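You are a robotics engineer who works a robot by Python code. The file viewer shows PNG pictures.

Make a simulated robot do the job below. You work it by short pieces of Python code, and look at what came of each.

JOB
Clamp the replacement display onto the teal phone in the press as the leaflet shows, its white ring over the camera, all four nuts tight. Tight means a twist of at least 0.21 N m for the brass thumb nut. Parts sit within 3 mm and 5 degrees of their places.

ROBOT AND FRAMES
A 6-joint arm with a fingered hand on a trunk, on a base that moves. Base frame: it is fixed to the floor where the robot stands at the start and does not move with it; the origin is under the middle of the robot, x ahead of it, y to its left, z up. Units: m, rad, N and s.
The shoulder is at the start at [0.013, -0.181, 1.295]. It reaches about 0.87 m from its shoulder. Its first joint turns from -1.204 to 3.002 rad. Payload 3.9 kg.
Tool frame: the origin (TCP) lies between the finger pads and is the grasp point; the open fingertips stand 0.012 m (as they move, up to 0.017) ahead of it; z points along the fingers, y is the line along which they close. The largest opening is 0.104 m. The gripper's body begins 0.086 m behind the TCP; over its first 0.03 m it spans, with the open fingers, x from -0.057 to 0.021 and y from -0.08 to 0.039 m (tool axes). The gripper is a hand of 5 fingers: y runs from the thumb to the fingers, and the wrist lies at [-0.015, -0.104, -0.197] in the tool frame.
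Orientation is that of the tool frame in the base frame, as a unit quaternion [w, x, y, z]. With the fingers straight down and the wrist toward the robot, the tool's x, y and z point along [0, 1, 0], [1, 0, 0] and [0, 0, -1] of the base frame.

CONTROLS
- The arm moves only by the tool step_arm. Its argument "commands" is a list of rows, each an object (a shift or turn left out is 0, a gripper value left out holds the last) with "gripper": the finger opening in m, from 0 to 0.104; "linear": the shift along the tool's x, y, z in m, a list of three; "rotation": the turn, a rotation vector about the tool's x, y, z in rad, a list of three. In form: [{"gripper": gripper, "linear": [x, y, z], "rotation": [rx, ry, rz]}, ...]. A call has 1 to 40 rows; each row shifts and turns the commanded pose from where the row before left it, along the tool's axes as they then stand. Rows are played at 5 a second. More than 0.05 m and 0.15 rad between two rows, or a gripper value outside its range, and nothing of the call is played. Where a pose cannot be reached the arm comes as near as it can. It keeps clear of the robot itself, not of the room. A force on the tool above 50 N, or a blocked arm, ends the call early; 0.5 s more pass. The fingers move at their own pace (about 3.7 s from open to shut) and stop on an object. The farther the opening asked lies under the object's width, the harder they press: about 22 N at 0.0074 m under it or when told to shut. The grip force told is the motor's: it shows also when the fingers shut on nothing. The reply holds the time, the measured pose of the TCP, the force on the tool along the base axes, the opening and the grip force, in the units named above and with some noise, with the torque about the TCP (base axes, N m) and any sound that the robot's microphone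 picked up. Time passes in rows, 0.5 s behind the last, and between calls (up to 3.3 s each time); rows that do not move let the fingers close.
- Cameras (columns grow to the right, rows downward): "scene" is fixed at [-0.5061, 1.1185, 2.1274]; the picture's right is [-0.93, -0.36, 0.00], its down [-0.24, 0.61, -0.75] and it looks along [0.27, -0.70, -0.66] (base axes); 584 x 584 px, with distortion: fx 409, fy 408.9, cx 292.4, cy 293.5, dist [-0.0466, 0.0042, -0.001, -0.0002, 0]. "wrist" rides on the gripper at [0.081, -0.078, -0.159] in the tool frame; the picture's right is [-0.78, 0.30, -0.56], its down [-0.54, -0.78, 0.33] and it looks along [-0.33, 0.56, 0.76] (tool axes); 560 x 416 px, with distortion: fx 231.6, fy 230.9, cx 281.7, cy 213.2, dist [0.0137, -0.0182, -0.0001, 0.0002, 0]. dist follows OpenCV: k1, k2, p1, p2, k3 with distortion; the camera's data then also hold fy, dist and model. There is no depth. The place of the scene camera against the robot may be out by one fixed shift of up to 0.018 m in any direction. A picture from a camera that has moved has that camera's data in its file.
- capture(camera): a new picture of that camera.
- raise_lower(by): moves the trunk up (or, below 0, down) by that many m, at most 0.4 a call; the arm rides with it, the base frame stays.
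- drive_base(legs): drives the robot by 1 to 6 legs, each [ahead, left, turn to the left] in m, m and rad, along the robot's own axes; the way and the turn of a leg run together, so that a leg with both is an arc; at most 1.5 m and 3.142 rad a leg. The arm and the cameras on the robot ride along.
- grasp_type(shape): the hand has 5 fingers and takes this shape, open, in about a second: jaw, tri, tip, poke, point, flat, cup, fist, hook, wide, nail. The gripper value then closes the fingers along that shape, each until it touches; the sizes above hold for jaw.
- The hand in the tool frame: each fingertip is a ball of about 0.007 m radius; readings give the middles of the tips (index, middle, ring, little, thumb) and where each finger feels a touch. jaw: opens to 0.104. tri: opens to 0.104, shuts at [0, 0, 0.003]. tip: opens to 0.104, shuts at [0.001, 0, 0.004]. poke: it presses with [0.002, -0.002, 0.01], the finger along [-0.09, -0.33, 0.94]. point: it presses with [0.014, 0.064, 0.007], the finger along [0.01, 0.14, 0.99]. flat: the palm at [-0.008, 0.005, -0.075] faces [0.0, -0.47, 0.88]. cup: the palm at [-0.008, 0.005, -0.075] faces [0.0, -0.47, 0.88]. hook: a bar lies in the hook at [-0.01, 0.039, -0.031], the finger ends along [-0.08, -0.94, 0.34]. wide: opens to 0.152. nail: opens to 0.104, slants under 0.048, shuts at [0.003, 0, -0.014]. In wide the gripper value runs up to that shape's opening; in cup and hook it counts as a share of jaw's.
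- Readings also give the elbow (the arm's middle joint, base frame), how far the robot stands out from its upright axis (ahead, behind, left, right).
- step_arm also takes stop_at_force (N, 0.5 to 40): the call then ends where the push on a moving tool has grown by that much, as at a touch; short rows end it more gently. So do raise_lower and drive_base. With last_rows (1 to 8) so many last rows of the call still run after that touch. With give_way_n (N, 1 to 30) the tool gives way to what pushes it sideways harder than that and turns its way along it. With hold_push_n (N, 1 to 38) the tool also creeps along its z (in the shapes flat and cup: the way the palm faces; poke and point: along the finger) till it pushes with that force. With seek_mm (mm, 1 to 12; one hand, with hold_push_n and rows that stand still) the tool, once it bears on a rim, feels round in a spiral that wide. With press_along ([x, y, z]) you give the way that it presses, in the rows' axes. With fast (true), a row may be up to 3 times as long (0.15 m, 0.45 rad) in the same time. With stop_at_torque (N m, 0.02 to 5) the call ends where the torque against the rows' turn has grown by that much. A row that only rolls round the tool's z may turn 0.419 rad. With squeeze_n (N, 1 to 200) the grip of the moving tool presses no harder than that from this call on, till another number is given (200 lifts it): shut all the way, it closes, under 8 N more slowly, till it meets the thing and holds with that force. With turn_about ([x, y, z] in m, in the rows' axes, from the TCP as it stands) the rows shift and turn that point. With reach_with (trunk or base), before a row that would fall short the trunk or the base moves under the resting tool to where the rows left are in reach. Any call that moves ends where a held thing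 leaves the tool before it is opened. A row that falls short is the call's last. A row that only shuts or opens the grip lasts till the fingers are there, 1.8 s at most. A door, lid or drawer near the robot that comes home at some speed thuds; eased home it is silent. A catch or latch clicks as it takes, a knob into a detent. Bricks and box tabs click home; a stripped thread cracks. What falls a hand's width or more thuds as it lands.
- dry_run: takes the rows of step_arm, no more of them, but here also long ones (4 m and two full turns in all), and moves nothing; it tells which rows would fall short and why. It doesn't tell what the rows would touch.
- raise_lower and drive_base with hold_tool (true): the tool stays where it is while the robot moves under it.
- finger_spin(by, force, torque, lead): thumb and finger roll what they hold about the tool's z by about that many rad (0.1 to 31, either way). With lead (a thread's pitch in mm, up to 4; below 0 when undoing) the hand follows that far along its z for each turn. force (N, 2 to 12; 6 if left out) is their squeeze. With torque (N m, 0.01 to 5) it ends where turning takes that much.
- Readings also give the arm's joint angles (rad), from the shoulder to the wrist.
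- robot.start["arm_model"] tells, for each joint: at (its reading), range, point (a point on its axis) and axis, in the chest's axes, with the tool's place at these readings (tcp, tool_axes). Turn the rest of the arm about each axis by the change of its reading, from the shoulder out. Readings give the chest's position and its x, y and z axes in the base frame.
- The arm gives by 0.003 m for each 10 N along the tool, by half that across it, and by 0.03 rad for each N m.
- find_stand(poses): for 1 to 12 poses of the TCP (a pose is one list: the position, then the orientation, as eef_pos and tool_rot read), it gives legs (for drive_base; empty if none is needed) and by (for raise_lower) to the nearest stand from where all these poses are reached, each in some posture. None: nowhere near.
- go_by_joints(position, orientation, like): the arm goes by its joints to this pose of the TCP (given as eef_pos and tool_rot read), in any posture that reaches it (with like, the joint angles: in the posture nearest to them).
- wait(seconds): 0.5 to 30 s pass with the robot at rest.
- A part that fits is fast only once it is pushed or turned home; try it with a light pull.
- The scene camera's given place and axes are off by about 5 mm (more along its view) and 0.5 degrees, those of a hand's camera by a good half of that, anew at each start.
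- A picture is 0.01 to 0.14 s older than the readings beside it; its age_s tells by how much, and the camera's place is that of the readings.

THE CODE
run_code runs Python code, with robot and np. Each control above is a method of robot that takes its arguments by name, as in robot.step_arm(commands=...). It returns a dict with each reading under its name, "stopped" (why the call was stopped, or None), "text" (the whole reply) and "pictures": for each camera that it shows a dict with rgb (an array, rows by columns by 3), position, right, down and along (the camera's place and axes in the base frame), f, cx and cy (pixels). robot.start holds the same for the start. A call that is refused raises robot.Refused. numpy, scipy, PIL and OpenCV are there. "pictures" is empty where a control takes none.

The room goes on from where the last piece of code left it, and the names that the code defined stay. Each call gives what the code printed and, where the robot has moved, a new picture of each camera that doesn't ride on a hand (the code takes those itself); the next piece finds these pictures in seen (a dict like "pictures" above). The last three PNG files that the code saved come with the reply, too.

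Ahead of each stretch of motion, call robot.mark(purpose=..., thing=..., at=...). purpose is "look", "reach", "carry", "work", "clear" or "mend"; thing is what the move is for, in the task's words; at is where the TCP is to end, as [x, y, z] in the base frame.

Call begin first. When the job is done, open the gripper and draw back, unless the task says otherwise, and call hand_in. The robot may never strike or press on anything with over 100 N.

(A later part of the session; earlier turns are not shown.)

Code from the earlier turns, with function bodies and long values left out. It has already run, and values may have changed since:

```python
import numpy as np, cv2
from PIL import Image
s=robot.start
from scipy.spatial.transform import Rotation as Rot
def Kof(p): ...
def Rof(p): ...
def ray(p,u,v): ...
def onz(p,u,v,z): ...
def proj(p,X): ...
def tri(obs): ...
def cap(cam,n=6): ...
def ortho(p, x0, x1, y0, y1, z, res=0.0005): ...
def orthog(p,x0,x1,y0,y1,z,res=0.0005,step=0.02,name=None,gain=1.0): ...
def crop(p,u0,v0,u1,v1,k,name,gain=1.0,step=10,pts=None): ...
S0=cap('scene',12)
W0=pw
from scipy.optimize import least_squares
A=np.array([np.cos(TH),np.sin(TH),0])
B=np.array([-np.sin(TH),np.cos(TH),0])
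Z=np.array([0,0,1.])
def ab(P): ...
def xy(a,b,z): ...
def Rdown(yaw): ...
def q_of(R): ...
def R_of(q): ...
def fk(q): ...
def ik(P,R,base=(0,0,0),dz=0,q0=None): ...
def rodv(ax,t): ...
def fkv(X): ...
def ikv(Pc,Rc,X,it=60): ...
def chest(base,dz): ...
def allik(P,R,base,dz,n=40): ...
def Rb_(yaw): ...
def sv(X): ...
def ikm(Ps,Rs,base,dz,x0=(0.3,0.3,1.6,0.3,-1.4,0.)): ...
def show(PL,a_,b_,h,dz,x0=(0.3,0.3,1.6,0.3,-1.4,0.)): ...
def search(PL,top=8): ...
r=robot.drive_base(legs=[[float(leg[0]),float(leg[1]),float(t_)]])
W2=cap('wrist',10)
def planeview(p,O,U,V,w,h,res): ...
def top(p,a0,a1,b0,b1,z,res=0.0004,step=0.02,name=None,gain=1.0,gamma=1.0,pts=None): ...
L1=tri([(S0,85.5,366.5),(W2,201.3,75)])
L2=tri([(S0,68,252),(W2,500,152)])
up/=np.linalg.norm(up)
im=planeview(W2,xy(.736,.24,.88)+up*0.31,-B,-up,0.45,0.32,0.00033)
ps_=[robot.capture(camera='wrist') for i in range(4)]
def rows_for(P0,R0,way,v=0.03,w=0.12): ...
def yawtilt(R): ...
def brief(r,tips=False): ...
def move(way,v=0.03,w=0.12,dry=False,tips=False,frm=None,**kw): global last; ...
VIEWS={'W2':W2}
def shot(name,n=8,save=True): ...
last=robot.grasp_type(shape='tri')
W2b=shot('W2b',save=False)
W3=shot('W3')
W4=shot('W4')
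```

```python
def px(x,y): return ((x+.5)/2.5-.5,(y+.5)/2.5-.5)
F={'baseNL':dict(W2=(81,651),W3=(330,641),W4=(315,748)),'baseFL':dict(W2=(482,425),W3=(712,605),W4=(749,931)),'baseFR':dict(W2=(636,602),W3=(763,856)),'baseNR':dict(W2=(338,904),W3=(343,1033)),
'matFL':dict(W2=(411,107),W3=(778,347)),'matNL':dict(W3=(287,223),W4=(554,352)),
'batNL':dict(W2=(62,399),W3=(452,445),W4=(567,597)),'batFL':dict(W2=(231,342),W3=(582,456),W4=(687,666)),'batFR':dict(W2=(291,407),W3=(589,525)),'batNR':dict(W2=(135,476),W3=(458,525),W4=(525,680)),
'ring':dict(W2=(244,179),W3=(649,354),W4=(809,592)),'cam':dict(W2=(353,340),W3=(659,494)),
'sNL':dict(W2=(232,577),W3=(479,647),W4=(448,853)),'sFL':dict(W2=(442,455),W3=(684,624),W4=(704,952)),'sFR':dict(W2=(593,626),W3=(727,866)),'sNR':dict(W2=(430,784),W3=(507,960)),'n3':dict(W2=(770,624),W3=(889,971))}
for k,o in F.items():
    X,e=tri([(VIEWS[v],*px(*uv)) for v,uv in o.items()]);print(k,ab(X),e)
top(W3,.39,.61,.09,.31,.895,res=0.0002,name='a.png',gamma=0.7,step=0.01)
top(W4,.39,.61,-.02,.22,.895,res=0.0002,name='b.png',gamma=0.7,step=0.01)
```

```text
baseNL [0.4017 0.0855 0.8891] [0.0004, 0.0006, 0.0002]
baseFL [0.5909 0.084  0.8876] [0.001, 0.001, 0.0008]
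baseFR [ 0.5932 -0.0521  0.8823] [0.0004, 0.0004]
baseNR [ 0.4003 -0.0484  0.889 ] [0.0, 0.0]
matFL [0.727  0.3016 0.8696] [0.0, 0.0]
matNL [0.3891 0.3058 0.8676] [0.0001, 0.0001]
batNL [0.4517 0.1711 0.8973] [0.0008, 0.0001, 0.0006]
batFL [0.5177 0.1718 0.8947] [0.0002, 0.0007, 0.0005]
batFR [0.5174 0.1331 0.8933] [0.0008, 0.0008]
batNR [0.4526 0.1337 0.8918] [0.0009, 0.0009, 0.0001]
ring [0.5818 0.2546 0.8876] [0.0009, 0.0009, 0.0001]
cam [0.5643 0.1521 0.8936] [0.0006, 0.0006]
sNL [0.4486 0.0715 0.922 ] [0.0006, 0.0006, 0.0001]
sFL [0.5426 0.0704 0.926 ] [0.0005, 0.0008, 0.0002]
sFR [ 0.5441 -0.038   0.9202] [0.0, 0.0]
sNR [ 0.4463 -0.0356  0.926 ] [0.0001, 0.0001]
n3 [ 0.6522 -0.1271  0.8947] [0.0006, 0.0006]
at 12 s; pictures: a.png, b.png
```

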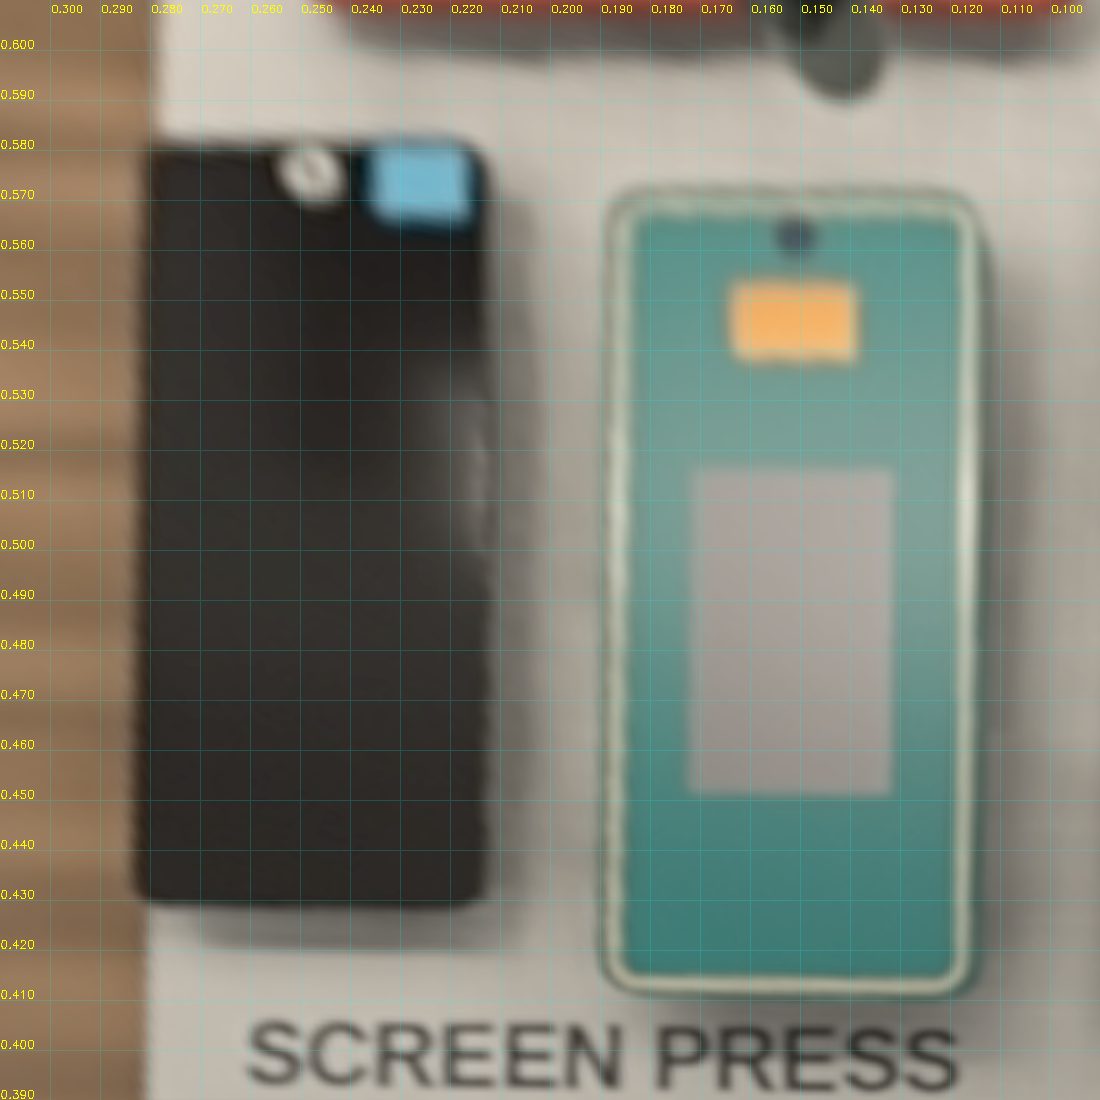

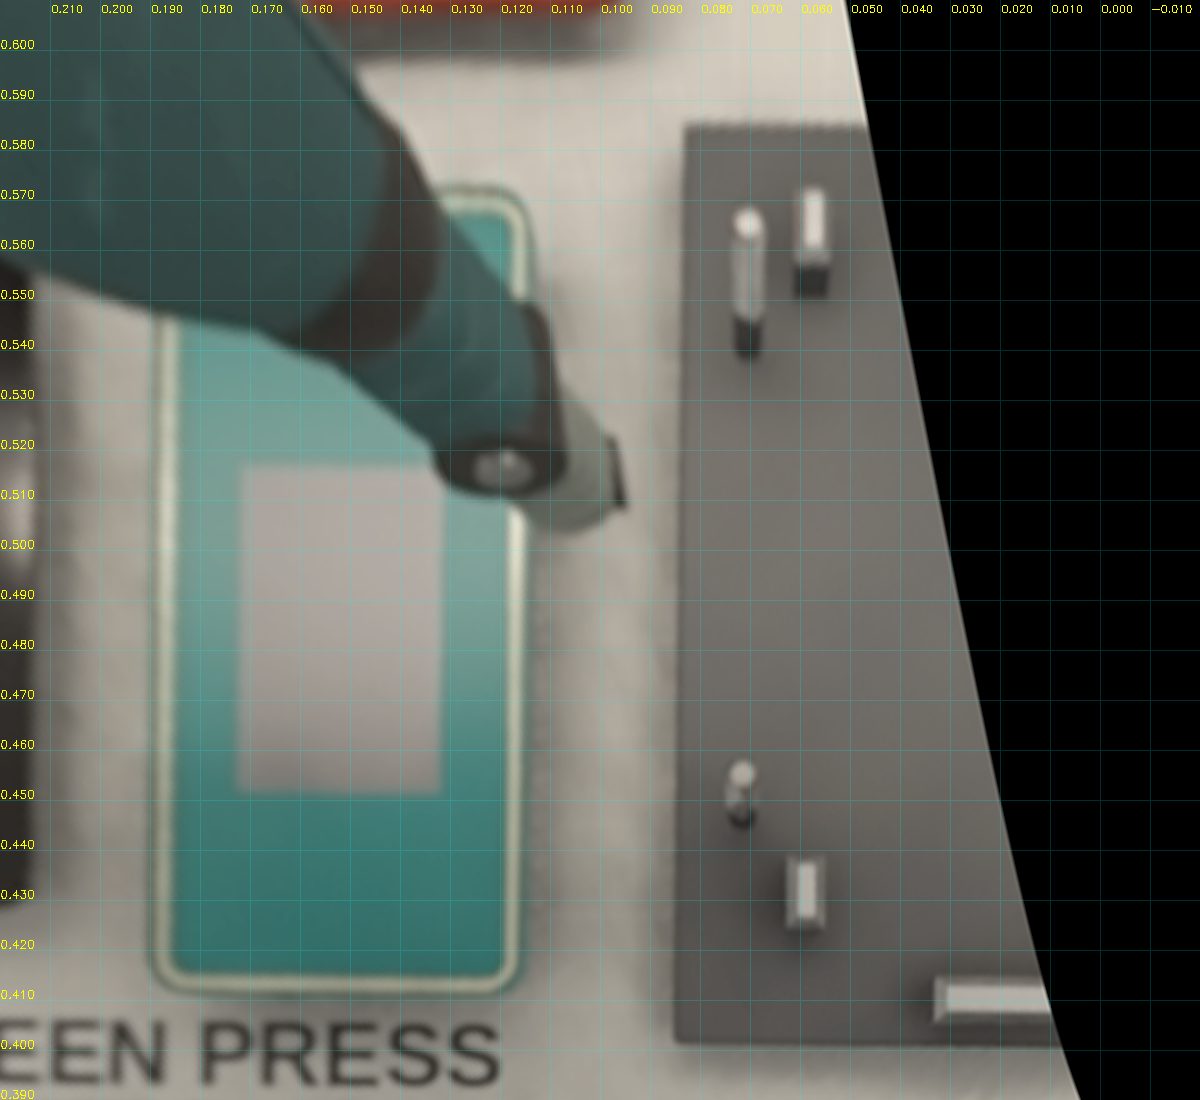

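```python
from scipy.ndimage import map_coordinates, gaussian_filter1d
from matplotlib.path import Path as MPath
```

```text
Traceback (most recent call last):
  File "code16", line 3, in <module>
    from matplotlib.path import Path as MPath
ModuleNotFoundError: No module named 'matplotlib'
at 12 s; pictures: none, as the robot has not moved
```

```python
from scipy.ndimage import map_coordinates, gaussian_filter1d
def fproj(p,X,pos=None,R=None):
    pos=p['position'] if pos is None else pos;R=Rof(p) if R is None else R
    c=(np.atleast_2d(X)-pos)@R;x=c[:,0]/c[:,2];y=c[:,1]/c[:,2];r2=x*x+y*y;k1,k2,p1,p2,k3=p['dist']
    f=1+k1*r2+k2*r2*r2;uv=np.stack([(x*f+2*p1*x*y+p2*(r2+2*x*x))*p['f']+p['cx'],(y*f+p1*(r2+2*y*y)+2*p2*x*y)*p['fy']+p['cy']],1)
    uv[(r2>3)|(c[:,2]<0)]=-1000;return uv
def xyv(Q): Q=np.atleast_2d(Q);return Q[:,0:1]*A+Q[:,1:2]*B+Q[:,2:3]*Z
HM=np.zeros((416,560),np.uint8)
cv2.fillPoly(HM,[(np.array([(685,500),(760,435),(900,410),(1040,490),(1250,640),(1400,640),(1400,1040),(1040,1040),(1035,940),(930,860),(890,750),(780,810),(640,860),(595,845),(600,775),(705,700),(740,630),(810,570),(800,540),(740,565)])/2.5).astype(np.int32)],1)
def samp(img,uv): return np.stack([map_coordinates(img[...,c],[uv[...,1],uv[...,0]],order=3,prefilter=False,mode='nearest') for c in range(3)],-1)
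from scipy.ndimage import spline_filter
def coef(p):
    if 'cf' not in p: p['cf']=np.stack([spline_filter(p['rgb'][...,c].astype(float),3) for c in range(3)],-1)
    return p['cf']
def find_edge(p,uv,n,rng_=2.5,kind='edge'):
    t=np.array([-n[1],n[0]]);ss=np.arange(-rng_-1,rng_+1.01,0.05)
    G=uv+ss[:,None,None]*n+np.array([-1.5,-.5,.5,1.5])[None,:,None]*t;pr=samp(coef(p),G).mean(1)
    if kind=='edge': g=np.linalg.norm(gaussian_filter1d(pr,8,axis=0,order=1),axis=1)*20
    else: g=-gaussian_filter1d(pr[:,0],12,order=2)*400
    m=np.abs(ss)<=rng_;i=np.argmax(np.where(m,g,-1e9))
    if abs(ss[i])>rng_-0.1 or g[i]<3: return None
    return uv+ss[i]*n
def rect_pt(o,side,t,dz=0):
    a,b,z,yw,L,Wd=o[:6];t=np.atleast_1d(t);one=np.ones_like(t)
    u,v={'N':(-L/2*one,t*Wd/2),'F':(L/2*one,t*Wd/2),'L':(t*L/2,Wd/2*one),'R':(t*L/2,-Wd/2*one)}[side]
    c,s_=np.cos(yw),np.sin(yw);return xyv(np.stack([a+c*u-s_*v,b+s_*u+c*v,(z+dz)*one],1))
def facing(o,side,pos):
    n={'N':(-1,0),'F':(1,0),'L':(0,1),'R':(0,-1)}[side];c,s_=np.cos(o[3]),np.sin(o[3]);n=(c*n[0]-s_*n[1])*A+(s_*n[0]+c*n[1])*B
    return (pos-rect_pt(o,side,0.)[0])@n
VIEWS['S0']=S0
for k,p in VIEWS.items():
    if 'pos0' not in p:
        U_,_,V_=np.linalg.svd(Rof(p));p['pos0']=np.array(p['position']);p['R0']=U_@V_
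OBJ={'mat':[.553,.02,.875,-.007,.33,.55],'base':[.495,.0175,.888,-.01,.19,.135],'bat':[.484,.152,.895,-.01,.066,.041],'rim':[.491,.152,.895,-.01,.156,.069],'org':[.5455,.151,.895,-.01,.016,.0255],
'disp':[.508,.252,.89,-.01,.156,.07],'pad':[.648,.175,.893,-.01,.072,.158]}
for k in ('W2b','W3','W4','S0'):
    p=VIEWS[k];im=cv2.resize(p['rgb'],None,fx=3,fy=3,interpolation=cv2.INTER_CUBIC)
    print(k,ab(p['position']))
    for nm,uvs in dict(W2b=[(411,107),(0,638),(410,1038),(870,765)],W3=[(287,223),(778,347),(288,1030),(955,1030)],W4=[(554,352),(55,1035)],S0=[]).items():
        if nm==k: print([ab(onz(p,*px(*uv),.875)) for uv in uvs])
print([ab(onz(S0,*uv,.875)) for uv in [(85,381.5),(171,381.7),(196.7,284.6),(128,285.3)]])
```

```text
W2b [ 0.4156 -0.0016  1.1898]
[array([0.7221, 0.2939, 0.875 ]), array([0.3871, 0.1071, 0.875 ]), array([ 0.3837, -0.1125,  0.875 ]), array([ 0.6535, -0.2655,  0.875 ])]
W3 [0.3865 0.0364 1.1594]
[array([0.3891, 0.2988, 0.875 ]), array([0.7206, 0.2968, 0.875 ]), array([ 0.3848, -0.0453,  0.875 ]), array([ 0.7143, -0.1892,  0.875 ])]
W4 [0.3993 0.0711 1.1248]
[array([0.3894, 0.2993, 0.875 ]), array([ 0.3852, -0.0021,  0.875 ])]
S0 [-0.061   1.2262  2.1274]
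[]
[array([0.7152, 0.2919, 0.875 ]), array([0.3873, 0.2919, 0.875 ]), array([ 0.3854, -0.2764,  0.875 ]), array([ 0.7165, -0.2738,  0.875 ])]
at 12 s; pictures: none, as the robot has not moved
```

```python
OBJ['mat']=[.552,.012,.875,-.011,.331,.570]
THK={'mat':0.0,'base':None,'bat':0,'rim':0,'org':0,'disp':0.002,'pad':None}
HE=np.zeros(6);SC=np.zeros(6);PV={}
def campose(k,he=None,sc=None,pv=None):
    p=VIEWS[k];d=(SC if sc is None else sc) if k[0]=='S' else (HE if he is None else he)
    if pv is not None: d=d+pv
    return p['pos0']+p['R0']@d[:3],p['R0']@Rot.from_rotvec(d[3:]).as_matrix()
def apply_cal():
    for k,p in VIEWS.items():
        if 'pos0' not in p:
            U_,_,V_=np.linalg.svd(Rof(p));p['pos0']=np.array(p['position']);p['R0']=U_@V_
        pos,R=campose(k,pv=PV.get(k));p['position']=pos;p['right'],p['down'],p['along']=R.T
def measure(k,name,o=None,rng_=2.5,sides='NFLR',n=14,thk='d',mask=True,tr=None):
    p=VIEWS[k];o=OBJ[name] if o is None else o;out=[];thk=THK[name] if thk=='d' else thk
    for sd in sides:
        dz=0
        if facing(o,sd,p['position'])>0.004:
            if thk is None: continue
            dz=-thk
        tm=0.7 if name!='mat' else 0.95
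        if name in('base','rim','disp','pad') and sd in 'LR': tm=0.85
        for t in np.linspace(-tm,tm,n if name!='org' else 4):
            if name=='disp' and sd=='F' and t<0.3: continue
            X=rect_pt(o,sd,np.array([t,t+0.01]),dz);uv=fproj(p,X);h,w=p['rgb'].shape[:2]
            if not(5<uv[0,0]<w-6 and 5<uv[0,1]<h-6): continue
            if mask and k[0]=='W' and p.get('mask',HM)[int(uv[0,1]),int(uv[0,0])]: continue
            d=uv[1]-uv[0];d/=np.linalg.norm(d);e=find_edge(p,uv[0],np.array([d[1],-d[0]]),rng_,'ridge' if name=='rim' else 'edge')
            if e is not None: out.append((k,name,sd,t,dz,e))
    return out
def edge_res(ms,objs,cams):
    out=[]
    for (k,name,sd,dz),(ts,es) in ms.items():
        p=VIEWS[k];u0=fproj(p,rect_pt(objs[name],sd,ts,dz),*cams[k]);u1=fproj(p,rect_pt(objs[name],sd,ts+.01,dz),*cams[k]);d=u1-u0;d/=np.linalg.norm(d,axis=1)[:,None]+1e-12
        out.append((es-u0)[:,0]*d[:,1]-(es-u0)[:,1]*d[:,0])
    return out
def group(ms):
    G={}
    for k,name,sd,t,dz,e in ms: G.setdefault((k,name,sd,dz),[]).append((t,e))
    return {g:(np.array([x[0] for x in v]),np.array([x[1] for x in v])) for g,v in G.items() if len(v)>=2}
def bundle(use,rng_,pvs=1e-5,verbose=False):
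    names=sorted({n for v in use.values() for n in v});ks=list(use)
    G=group([m for k,v in use.items() for n in v for m in measure(k,n,rng_=rng_)])
    def un(x):
        objs={n:x[12+6*i:18+6*i] for i,n in enumerate(names)};pv=x[12+6*len(names):].reshape(-1,6)
        return objs,{k:campose(k,x[:6],x[6:12],pv[i]) for i,k in enumerate(ks)},pv
    def f(x):
        objs,cams,pv=un(x);rs=edge_res(G,objs,cams)
        rs=np.concatenate([np.sign(r_)*np.sqrt(np.log1p((r_/0.3)**2))*0.3/0.12/np.sqrt(max(len(r_),4)/2) for r_ in rs])
        return np.r_[rs,x[:3]/.003,x[3:6]/.005,x[6:9]/.012,x[9:12]/.009,(pv/np.array([pvs]*3+[2*pvs]*3)).ravel()]
    x0=np.r_[HE,SC,np.concatenate([OBJ[n] for n in names]),np.zeros(6*len(ks))]
    r=least_squares(f,x0,x_scale=1e-3,max_nfev=30);objs,cams,pv=un(r.x);sd=np.sqrt(np.diag(np.linalg.pinv(r.jac.T@r.jac)))
    HE[:]=r.x[:6];SC[:]=r.x[6:12]
    for i,k in enumerate(ks): PV[k]=pv[i]
    for n in names: OBJ[n]=objs[n].copy()
    apply_cal()
    if verbose:
        print('cost',r.cost,'HE',HE,sd[:6],'\nSC',SC)
        for i,n in enumerate(names): print(n,OBJ[n],sd[12+6*i:18+6*i])
        if pvs>1e-4: print(pv)
        if verbose>1: print(' '.join('%s-%s-%s:%.2f(%d)'%(g[0],g[1],g[2],np.median(r_),len(r_)) for g,r_ in zip(G,edge_res(G,objs,cams))))
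al=['mat','base','bat','rim','org','disp','pad']
use={'W2b':al,'W3':al,'W4':al,'S0':['mat','base','bat','disp','pad']}
bundle(use,3.5);bundle(use,2);bundle(use,1.5,verbose=2)
```

```text
cost 128.54595591142595 HE [ 0.0003  0.0021 -0.0008 -0.0022  0.0063  0.0111] [0.0016 0.0009 0.0022 0.001  0.0011 0.0013] 
SC [-0.0005  0.012  -0.0334 -0.0006  0.0063  0.0171]
base [ 0.497   0.0147  0.8847 -0.0222  0.1923  0.1375] [0.0003 0.0003 0.0031 0.0019 0.0004 0.0003]
bat [ 0.488   0.1523  0.8897 -0.0233  0.0667  0.0412] [0.0003 0.0004 0.0031 0.0031 0.0002 0.0001]
disp [ 0.5141  0.2556  0.8841 -0.0253  0.1609  0.0735] [0.0005 0.0007 0.0031 0.0026 0.0004 0.0003]
mat [ 0.5538  0.0109  0.8716 -0.0225  0.3365  0.5768] [0.0004 0.0004 0.0031 0.0018 0.0007 0.0012]
org [ 0.5522  0.1516  0.8887 -0.0284  0.0153  0.0254] [0.0005 0.0007 0.0031 0.0085 0.0001 0.0001]
pad [ 0.6992  0.1729  0.8869 -0.018  -0.004   0.1579] [12.983   0.2331  0.0032  0.0042 25.97    0.0017]
rim [ 0.4954  0.152   0.8899 -0.0218  0.1595  0.0714] [0.0004 0.0005 0.0031 0.002  0.0004 0.0002]
W2b-mat-N:-0.08(5) W2b-mat-F:-0.07(9) W2b-mat-L:-0.02(5) W2b-mat-R:0.49(2) W2b-base-N:0.10(14) W2b-base-F:0.03(10) W2b-base-L:0.00(13) W2b-base-R:-0.01(14) W2b-bat-N:0.01(14) W2b-bat-F:0.10(14) W2b-bat-L:-0.03(14) W2b-bat-R:0.03(14) W2b-rim-N:-0.06(2) W2b-rim-F:-0.10(14) W2b-rim-L:-0.04(12) W2b-rim-R:0.10(14) W2b-org-N:-0.02(4) W2b-org-F:0.01(4) W2b-org-L:-0.05(4) W2b-org-R:0.00(4) W2b-disp-F:-0.15(4) W2b-disp-L:0.01(8) W2b-disp-R:-0.99(11) W2b-pad-F:-0.03(14) W2b-pad-L:0.14(8) W3-mat-N:0.05(8) W3-mat-F:0.74(6) W3-mat-L:-0.07(8) W3-base-F:0.23(2) W3-base-L:0.07(14) W3-base-R:0.03(14) W3-bat-N:0.09(14) W3-bat-F:0.10(14) W3-bat-L:0.02(14) W3-bat-R:0.05(14) W3-rim-N:0.02(14) W3-rim-F:0.16(14) W3-rim-L:-0.01(14) W3-rim-R:0.10(14) W3-org-N:0.00(4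) W3-org-F:-0.03(4) W3-org-L:0.03(4) W3-org-R:-0.01(4) W3-disp-N:-0.06(14) W3-disp-F:0.17(4) W3-disp-L:-0.14(14) W3-disp-R:0.04(14) W3-pad-F:0.09(3) W3-pad-L:-0.20(6) W4-mat-N:0.18(7) W4-mat-F:0.00(2) W4-mat-L:0.20(2) W4-base-N:-0.04(8) W4-base-F:-0.24(2) W4-base-L:-0.02(14) W4-bat-N:-0.07(14) W4-bat-F:-0.19(12) W4-bat-L:-0.00(14) W4-bat-R:-0.08(14) W4-rim-N:0.01(14) W4-rim-L:0.04(11) W4-rim-R:-0.14(8) W4-disp-N:0.01(14) W4-disp-L:0.13(6) W4-disp-R:0.36(11) W4-pad-F:0.01(5) S0-mat-N:0.05(14) S0-mat-F:-0.07(14) S0-mat-L:-0.06(14) S0-mat-R:-0.03(14) S0-base-F:0.09(14) S0-base-R:0.03(13) S0-bat-N:-0.00(14) S0-bat-F:-0.05(14) S0-bat-L:-0.02(14) S0-bat-R:0.08(10) S0-disp-N:0.00(14) S0-disp-F:0.05(4) S0-disp-L:-0.14(14) S0-disp-R:0.00(12) S0-pad-F:0.02(14) S0-pad-R:0.01(14)
at 12 s; pictures: none, as the robot has not moved
```

```python
def mount():
    ts=[];Rs=[]
    for k,p in VIEWS.items():
        if k[0]=='W' and k!='W2' and not p.get('skip'):
            R=R_of(p['r']['tool_rot']);ts.append(R.T@(p['pos0']-p['r']['eef_pos']));Rs.append(R.T@p['R0'])
    R=R_of(s['tool_rot']);ts.append(R.T@(W0['position']-s['eef_pos']));Rs.append(R.T@Rof(W0))
    return np.mean(ts,0),Rot.from_matrix(Rs).mean().as_matrix()
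MT,MR=mount();print(MT,MR.T)
MT=np.clip(MT,np.array([.081,-.078,-.159])-.0005,np.array([.081,-.078,-.159])+.0005)
def toolpose(p):
    R=p['R0']@MR.T;return p['pos0']-R@MT,R
def tipsover(k,name,box=(230,170,350,350),K=6):
    p=VIEWS[k];P,R=toolpose(p);u0,v0,u1,v1=box
    im=cv2.resize((255*(p['rgb'][v0:v1,u0:u1]/255.)**0.7).astype(np.uint8),None,fx=K,fy=K,interpolation=cv2.INTER_CUBIC)
    for t in p['r']['fingertips']:
        c=P+R@np.array(t)
        for (pos,RR),col in (((p['pos0'],p['R0']),(255,255,0)),((p['position'],Rof(p)),(255,0,255))):
            d=c-pos;d/=np.linalg.norm(d);e1=np.cross(d,Z);e1/=np.linalg.norm(e1);e2=np.cross(d,e1);an=np.linspace(0,6.28,30)[:,None]
            for u,v in fproj(p,c+.007*(np.cos(an)*e1+np.sin(an)*e2),pos,RR): cv2.circle(im,(int((u-u0+.5)*K),int((v-v0+.5)*K)),1,col,-1)
    if name: Image.fromarray(im).save(name)
    return im
Image.fromarray(np.hstack([tipsover('W4',None),tipsover('W2b',None)])).save('a.png')
for k in ('W2b','W3','W4'):
    P,R=toolpose(VIEWS[k]);print(k,ab(P),yawtilt(R))
bundle({k:[n for n in al if n!='pad'] for k in ('W2b','W3','W4')},1.5,verbose=1)
bundle({k:[n for n in al if n!='pad'] for k in ('W2b','W3','W4')},1.5,pvs=0.0007,verbose=2)
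```

```text
[ 0.081  -0.0782 -0.1592] [[-0.7761  0.2955 -0.5571]
 [-0.5345 -0.777   0.3325]
 [-0.3346  0.5558  0.761 ]]
W2b [ 0.5153 -0.0526  1.0301] [18.8897 -0.168   0.1311]
W3 [0.4969 0.0532 0.9995] [55.064  -0.2976 -0.3015]
W4 [0.4809 0.15   0.9662] [89.8481  0.1341  0.3592]
cost 83.44089086502761 HE [ 0.0007  0.002  -0.0011 -0.0021  0.0058  0.0111] [0.0016 0.001  0.0023 0.0011 0.0011 0.0014] 
SC [ 0.  0.  0. -0. -0.  0.]
base [ 0.497   0.0147  0.8852 -0.0219  0.1922  0.1375] [0.0003 0.0003 0.0032 0.002  0.0005 0.0003]
bat [ 0.4878  0.1521  0.8908 -0.0231  0.0666  0.0412] [0.0003 0.0005 0.0032 0.0031 0.0002 0.0001]
disp [ 0.516   0.2596  0.8797 -0.0235  0.1635  0.0751] [0.0007 0.0012 0.0034 0.0028 0.0007 0.0004]
mat [ 0.5542  0.011   0.8711 -0.0227  0.3375  0.5786] [0.0006 0.0005 0.0033 0.0019 0.0013 0.002 ]
org [ 0.5522  0.1516  0.8892 -0.0292  0.0153  0.0254] [0.0005 0.0007 0.0032 0.0085 0.0001 0.0001]
rim [ 0.4953  0.1521  0.8905 -0.0216  0.1595  0.0714] [0.0004 0.0005 0.0032 0.0021 0.0004 0.0002]
cost 56.72874406367909 HE [-0.0006  0.0007 -0.0007  0.0003  0.0016  0.0005] [0.0019 0.0013 0.0024 0.0029 0.0021 0.0038] 
SC [-0. -0.  0. -0.  0. -0.]
base [ 0.4947  0.0163  0.8887 -0.011   0.1893  0.1356] [0.0021 0.0011 0.0047 0.005  0.0025 0.0018]
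bat [ 0.484   0.1513  0.8945 -0.0127  0.0654  0.0403] [0.002  0.002  0.0047 0.0056 0.0009 0.0006]
disp [ 0.5098  0.2554  0.8854 -0.0092  0.1593  0.0726] [0.0026 0.0036 0.0051 0.0053 0.0024 0.0011]
mat [ 0.5499  0.0123  0.8766 -0.0117  0.3296  0.5662] [0.0029 0.0014 0.0051 0.005  0.0047 0.0081]
org [ 0.547   0.1511  0.8936 -0.0162  0.015   0.0248] [0.0028 0.0022 0.0048 0.0097 0.0002 0.0004]
rim [ 0.4913  0.1512  0.8945 -0.0114  0.1565  0.0699] [0.0021 0.002  0.0047 0.0051 0.0021 0.001 ]
[[-0.0002 -0.0002 -0.0001  0.0001 -0.0002 -0.0008]
 [ 0.0004  0.0003 -0.0002  0.0005  0.0006 -0.0004]
 [-0.0002 -0.0001  0.0002 -0.0006 -0.0002  0.0012]]
W2b-mat-N:-0.01(5) W2b-mat-F:-0.01(9) W2b-mat-L:-0.01(5) W2b-mat-R:0.52(2) W2b-base-N:0.08(14) W2b-base-F:0.01(10) W2b-base-L:-0.06(13) W2b-base-R:0.09(14) W2b-bat-N:-0.02(14) W2b-bat-F:0.01(14) W2b-bat-L:0.00(14) W2b-bat-R:0.01(14) W2b-rim-N:-0.04(2) W2b-rim-F:-0.08(14) W2b-rim-L:0.02(12) W2b-rim-R:0.05(14) W2b-org-N:-0.01(4) W2b-org-F:0.03(4) W2b-org-L:-0.07(4) W2b-org-R:-0.03(4) W2b-disp-F:0.03(4) W2b-disp-L:0.08(8) W2b-disp-R:-0.87(12) W3-mat-N:-0.01(8) W3-mat-F:0.04(6) W3-mat-L:0.03(8) W3-base-F:0.05(2) W3-base-L:-0.02(14) W3-base-R:-0.08(14) W3-bat-N:0.01(14) W3-bat-F:-0.03(14) W3-bat-L:0.01(14) W3-bat-R:0.02(14) W3-rim-N:0.00(14) W3-rim-F:0.11(14) W3-rim-L:0.01(14) W3-rim-R:0.00(14) W3-org-N:-0.02(4) W3-org-F:-0.04(4) W3-org-L:0.07(4) W3-org-R:0.01(4) W3-disp-N:-0.03(14) W3-disp-F:-0.04(4) W3-disp-L:-0.07(14) W3-disp-R:0.08(14) W4-mat-N:-0.01(7) W4-mat-F:-0.02(2) W4-mat-L:0.02(2) W4-base-N:-0.04(8) W4-base-F:-0.04(2) W4-base-L:0.08(14) W4-bat-N:0.03(14) W4-bat-F:0.01(12) W4-bat-L:-0.01(14) W4-bat-R:-0.03(14) W4-rim-N:0.01(14) W4-rim-L:-0.01(11) W4-rim-R:-0.07(8) W4-disp-N:0.03(14) W4-disp-L:-0.02(6) W4-disp-R:0.21(11)
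at 12 s; pictures: a.png
```

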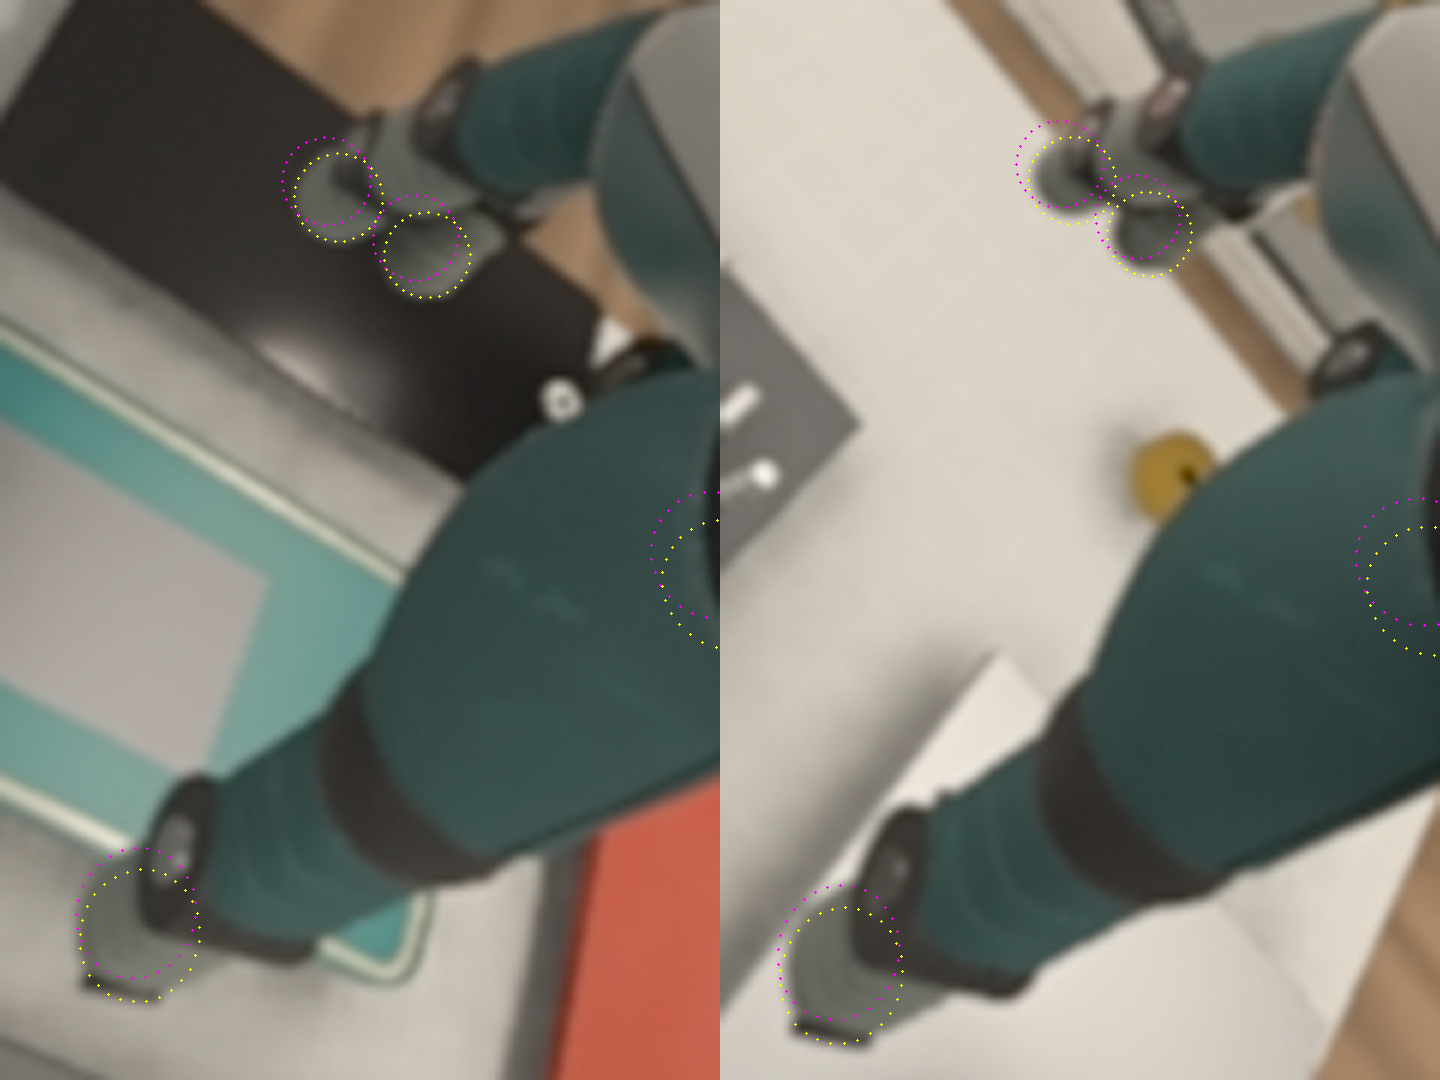

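```python
def tipobs():
    out=[]
    p=VIEWS['W4'];P,R=toolpose(p)
    for i,d in ((0,(0,-.4)),(1,(0,-.4)),(4,(-.3,-.5))):
        c=P+R@np.array(p['r']['fingertips'][i]);out.append((c,fproj(p,c,p['pos0'],p['R0'])[0]+d))
    return np.array([o[0] for o in out]),np.array([o[1] for o in out])
TO=tipobs();PRI={};PTS={};POBS={}
def bundle(use,rng_,pvs=5e-4,verbose=False,pts=()):
    names=sorted({n for v in use.values() for n in v});ks=list(use);pts=list(pts)
    G=group([m for k,v in use.items() for n in v for m in measure(k,n,rng_=rng_)]);n0=12+6*len(names);n1=n0+6*len(ks)
    O0=np.concatenate([OBJ[n] for n in names])
    def un(x):
        objs={n:x[12+6*i:18+6*i] for i,n in enumerate(names)};pv=x[n0:n1].reshape(-1,6)
        return objs,{k:campose(k,x[:6],x[6:12],pv[i]) for i,k in enumerate(ks)},pv,x[n1:].reshape(-1,3)
    def pres(cams,Q): return [fproj(VIEWS[k],xyv(q),*cams[k])[0]-uv for n,q in zip(pts,Q) for k,uv in POBS[n].items() if k in cams]
    def f(x):
        objs,cams,pv,Q=un(x);rs=edge_res(G,objs,cams)
        rs=np.concatenate([np.sign(r_)*np.sqrt(np.log1p((r_/0.3)**2))*0.3/0.12/np.sqrt(max(len(r_),4)/2) for r_ in rs]+[np.sign(r_)*np.sqrt(np.log1p((r_/0.4)**2))*0.4/0.15 for r_ in pres(cams,Q)])
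        tp=(fproj(VIEWS['W4'],TO[0],*campose('W4',x[:6]))-TO[1]).ravel()/0.4
        pr=[(objs[n][i]-v)/sg for (n,i),(v,sg) in PRI.items() if n in objs]
        return np.r_[rs,tp,pr,(x[12:n0]-O0)/.05,x[:3]/.002,x[3:6]/.004,x[6:9]/.02,x[9:12]/.015,(pv/np.array([pvs]*3+[2*pvs]*3)).ravel()]
    x0=np.r_[HE,SC,O0,np.concatenate([PV.get(k,np.zeros(6)) for k in ks]),np.ravel([PTS[n] for n in pts])]
    r=least_squares(f,x0,x_scale=1e-3,max_nfev=12);objs,cams,pv,Q=un(r.x);sd=np.sqrt(np.diag(np.linalg.pinv(r.jac.T@r.jac)))
    HE[:]=r.x[:6];SC[:]=r.x[6:12]
    for i,k in enumerate(ks): PV[k]=pv[i].copy()
    for n in names: OBJ[n]=objs[n].copy()
    for n,q in zip(pts,Q): PTS[n]=q.copy()
    apply_cal()
    if verbose:
        print('cost',r.cost,'HE',HE,sd[:6],'\nSC',SC)
        for i,n in enumerate(names): print(n,OBJ[n],sd[12+6*i:18+6*i])
        for n in pts: print(n,PTS[n])
        if verbose>1:
            print(pv);print(' '.join('%s-%s-%s:%.2f(%d)'%(g[0],g[1],g[2],np.median(r_),len(r_)) for g,r_ in zip(G,edge_res(G,objs,cams)) if abs(np.median(r_))>.2))
            print(' '.join('%s-%s:%s'%(n,k,r_.round(1)) for (n,k),r_ in zip([(n,k) for n in pts for k in POBS[n] if k in cams],pres(cams,Q)) if np.abs(r_).max()>.3))
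def truetool(k):
    p=VIEWS[k];Rc=Rof(p)@Rot.from_rotvec(-HE[3:]).as_matrix();pos=p['position']-Rc@HE[:3];R=Rc@MR.T;return pos-R@MT,R
move([(xy(.4913,.1513,.915),Rb_(89.4),0.088)],v=0.02,tips=True);W5=shot('W5')
OBJ['pad']=np.array([.655,.175,.89,-.01,.072,.158]);SC[:]=0;PV.pop('S0');apply_cal()
use={k:al for k in ('W2b','W3','W4','W5')};use['S0']=['mat','base','bat','disp','pad']
bundle(use,2.5);bundle(use,1.5,verbose=2)
P,R=truetool('W5');print(ab(P),yawtilt(R))
```

```text
t 13.1 ab [0.4899 0.1505 0.9139] yaw/tilt [89.7  -0.02 -0.11] F(ab) [-0.1  0.6  0. ] T [ 0.04 -0.01  0.04] g 0.0891 1.2 stop: None
  q [0.524, 0.047, 0.0, 1.559, 0.599, -1.696, -0.88] [-0.398, 0.06]
  tips [[0.0078, 0.0477, 0.0057], [-0.0079, 0.0506, 0.0032], [-0.0256, -0.0065, -0.0553], [-0.0356, -0.0081, -0.0617], [-0.0004, -0.0505, 0.0033]]
   joints allow a turn about the tool's z of : [0.698, -0.698]
cost 96.01902432224414 HE [-0.0003  0.0006 -0.0004  0.0014  0.0017 -0.0009] [0.0003 0.0003 0.0006 0.0014 0.0011 0.0017] 
SC [ 0.0052  0.0086  0.0027  0.     -0.0031  0.0087]
base [ 0.4951  0.0166  0.8891 -0.0096  0.189   0.1355] [0.0007 0.0004 0.0015 0.0022 0.0009 0.0007]
bat [ 0.4843  0.1516  0.8947 -0.0099  0.0653  0.0403] [0.0006 0.0006 0.0014 0.003  0.0003 0.0002]
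disp [ 0.5085  0.2526  0.8887 -0.0094  0.1578  0.0728] [0.0008 0.0011 0.0015 0.0026 0.0008 0.0004]
mat [ 0.5506  0.0132  0.8767 -0.0096  0.3298  0.5654] [0.0009 0.0009 0.0015 0.0022 0.0016 0.0035]
org [ 0.5469  0.1513  0.8943 -0.0138  0.015   0.0247] [0.001  0.0008 0.0016 0.0085 0.0002 0.0002]
pad [ 0.6524  0.1748  0.8921 -0.0084  0.0722  0.1614] [0.0224 0.0009 0.0016 0.0037 0.0447 0.0017]
rim [ 0.4915  0.1514  0.8949 -0.0094  0.1563  0.0698] [0.0007 0.0007 0.0015 0.0023 0.0008 0.0004]
[[-0.0004 -0.0005 -0.0002  0.0003 -0.0007 -0.0008]
 [ 0.0002  0.0003 -0.0004  0.0006  0.0007 -0.0004]
 [-0.0002  0.0001  0.     -0.0003 -0.0006  0.0007]
 [-0.0001  0.0003  0.0002 -0.0006  0.0005  0.0005]
 [ 0.      0.      0.      0.     -0.      0.    ]]
W3-disp-R:0.76(14) W4-disp-R:0.96(10) W5-disp-R:-0.23(6) S0-disp-L:-0.24(14)

[0.4911 0.1513 0.9138] [89.7647  0.0748 -0.197 ]
at 13 s; pictures: scene, W5.png
```

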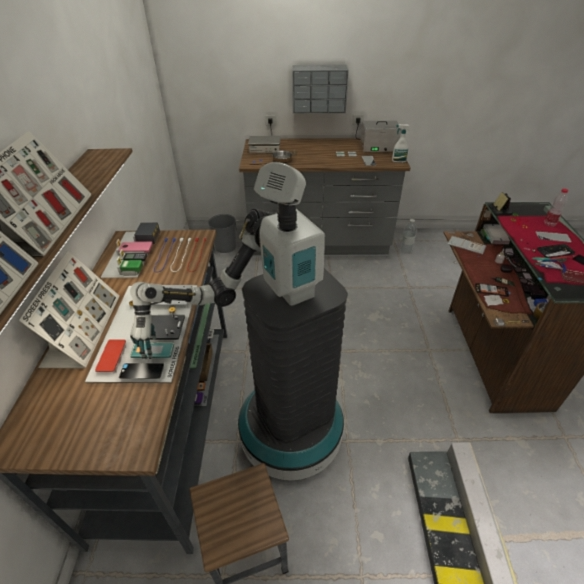

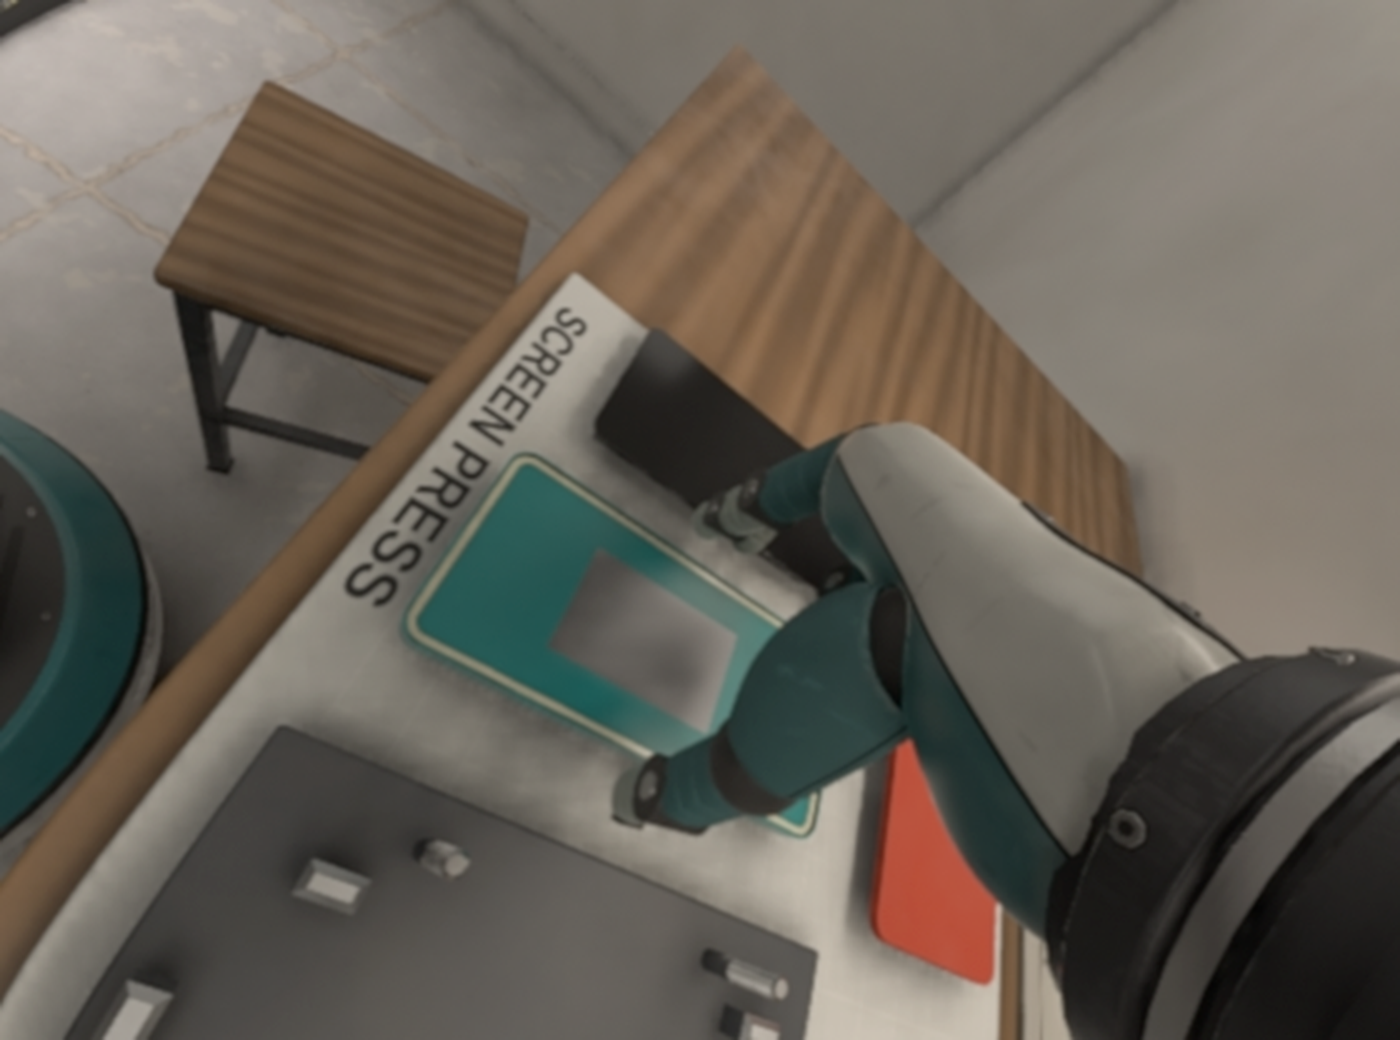

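```python
def cur(k):
    P,R=truetool(k);return (P,R)
def still(n,g=None,tips=True,**kw):
    global last
    last=robot.step_arm(commands=[({'gripper':g} if g is not None else {'linear':[0,0,0]}) for i in range(n)],**kw);brief(last,tips);return last
Pg=xy(.4915,.1514,.8952)
move([(Pg,Rb_(89.5))],v=0.01,frm=cur('W5'),stop_at_force=5)
still(2,0.062,squeeze_n=12)
W6=shot('W6')
```

```text
t 14.2 ab [0.492  0.1519 0.8954] yaw/tilt [89.23 -0.13 -0.09] F(ab) [-0.2  0.6  0.1] T [-0.01  0.04  0.03] g 0.0891 0.1 stop: None
  q [0.511, 0.044, 0.0, 1.52, 0.592, -1.651, -0.901] [-0.398, 0.06]
   joints allow a turn about the tool's z of : [0.873, -1.222]
t 15.8 ab [0.4919 0.1517 0.8953] yaw/tilt [89.23 -0.13 -0.09] F(ab) [-0.2  0.6  1.3] T [ 0.03 -0.02  0.02] g 0.0694 12.0 stop: None
  q [0.511, 0.045, 0.0, 1.52, 0.592, -1.649, -0.901] [-0.398, 0.06]
  tips [[0.0079, 0.0438, 0.0046], [-0.0073, 0.043, 0.0039], [-0.0249, -0.0073, -0.0626], [-0.0358, -0.0073, -0.0679], [0.0012, -0.0412, 0.0022]]
   mean force : [0.1, -0.06, 0.11]
   touch : [[0.0082, 0.0384, 0.0042], [-0.0075, 0.0394, 0.0042], None, None, [0.0006, -0.0363, 0.0025]]
   joints allow a turn about the tool's z of : [0.873, -1.222]
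at 16 s; pictures: scene, W6.png
```

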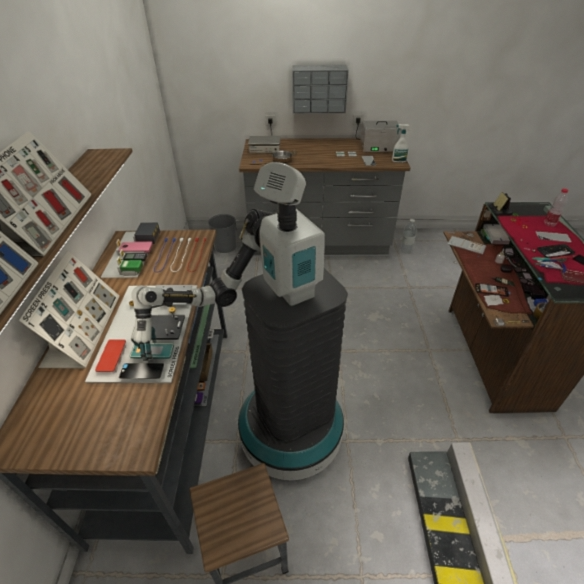

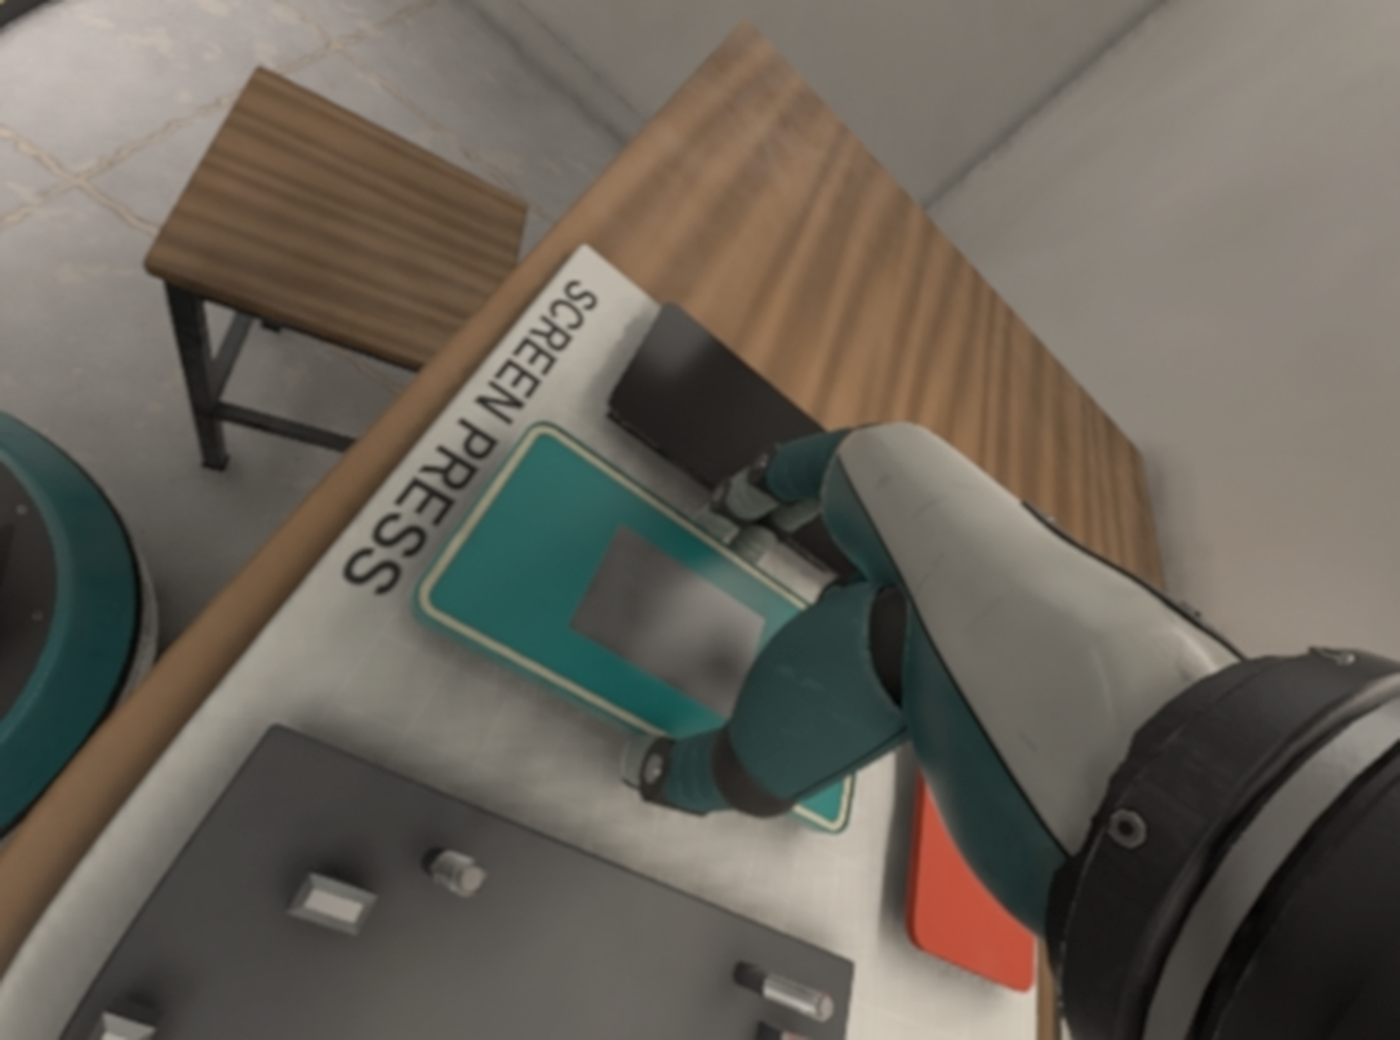

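```python
apply_cal()
PC=np.array([.4951,.0166])
robot.mark(purpose='carry',thing='teal phone',at=xy(PC[0],PC[1],.899).tolist())
Rp=Rb_(89.4)
move([(xy(.4918,.1515,.905),Rp,None,.01),(xy(.492,.148,.94),Rp,None,.018),(xy(.493,.13,.952),Rp),(xy(.495,.035,.952),Rp),(xy(PC[0],PC[1]-.001,.945),Rp,None,.012)],v=0.025,frm=cur('W6'),tips=True)
W7=shot('W7')
```

```text
t 18.2 ab [0.492  0.0144 0.9445] yaw/tilt [89.23  0.    0.  ] F(ab) [-0.2 -0.8 -1.4] T [-0.01 -0.01  0.01] g 0.0706 12.1 stop: None
  q [0.349, 0.497, 0.0, 1.822, 1.052, -1.679, -0.74] [-0.398, 0.06]
  tips [[0.0094, 0.0434, 0.0047], [-0.0081, 0.0444, 0.0038], [-0.0247, -0.0047, -0.0649], [-0.0365, -0.0046, -0.0703], [0.0004, -0.0408, 0.0027]]
   touch : [[0.0093, 0.0393, 0.0042], [-0.0078, 0.0394, 0.0041], None, None, [-0.0004, -0.0363, 0.0032]]
   joints allow a turn about the tool's z of : [2.793, -0.524]
at 18 s; pictures: scene, W7.png
```

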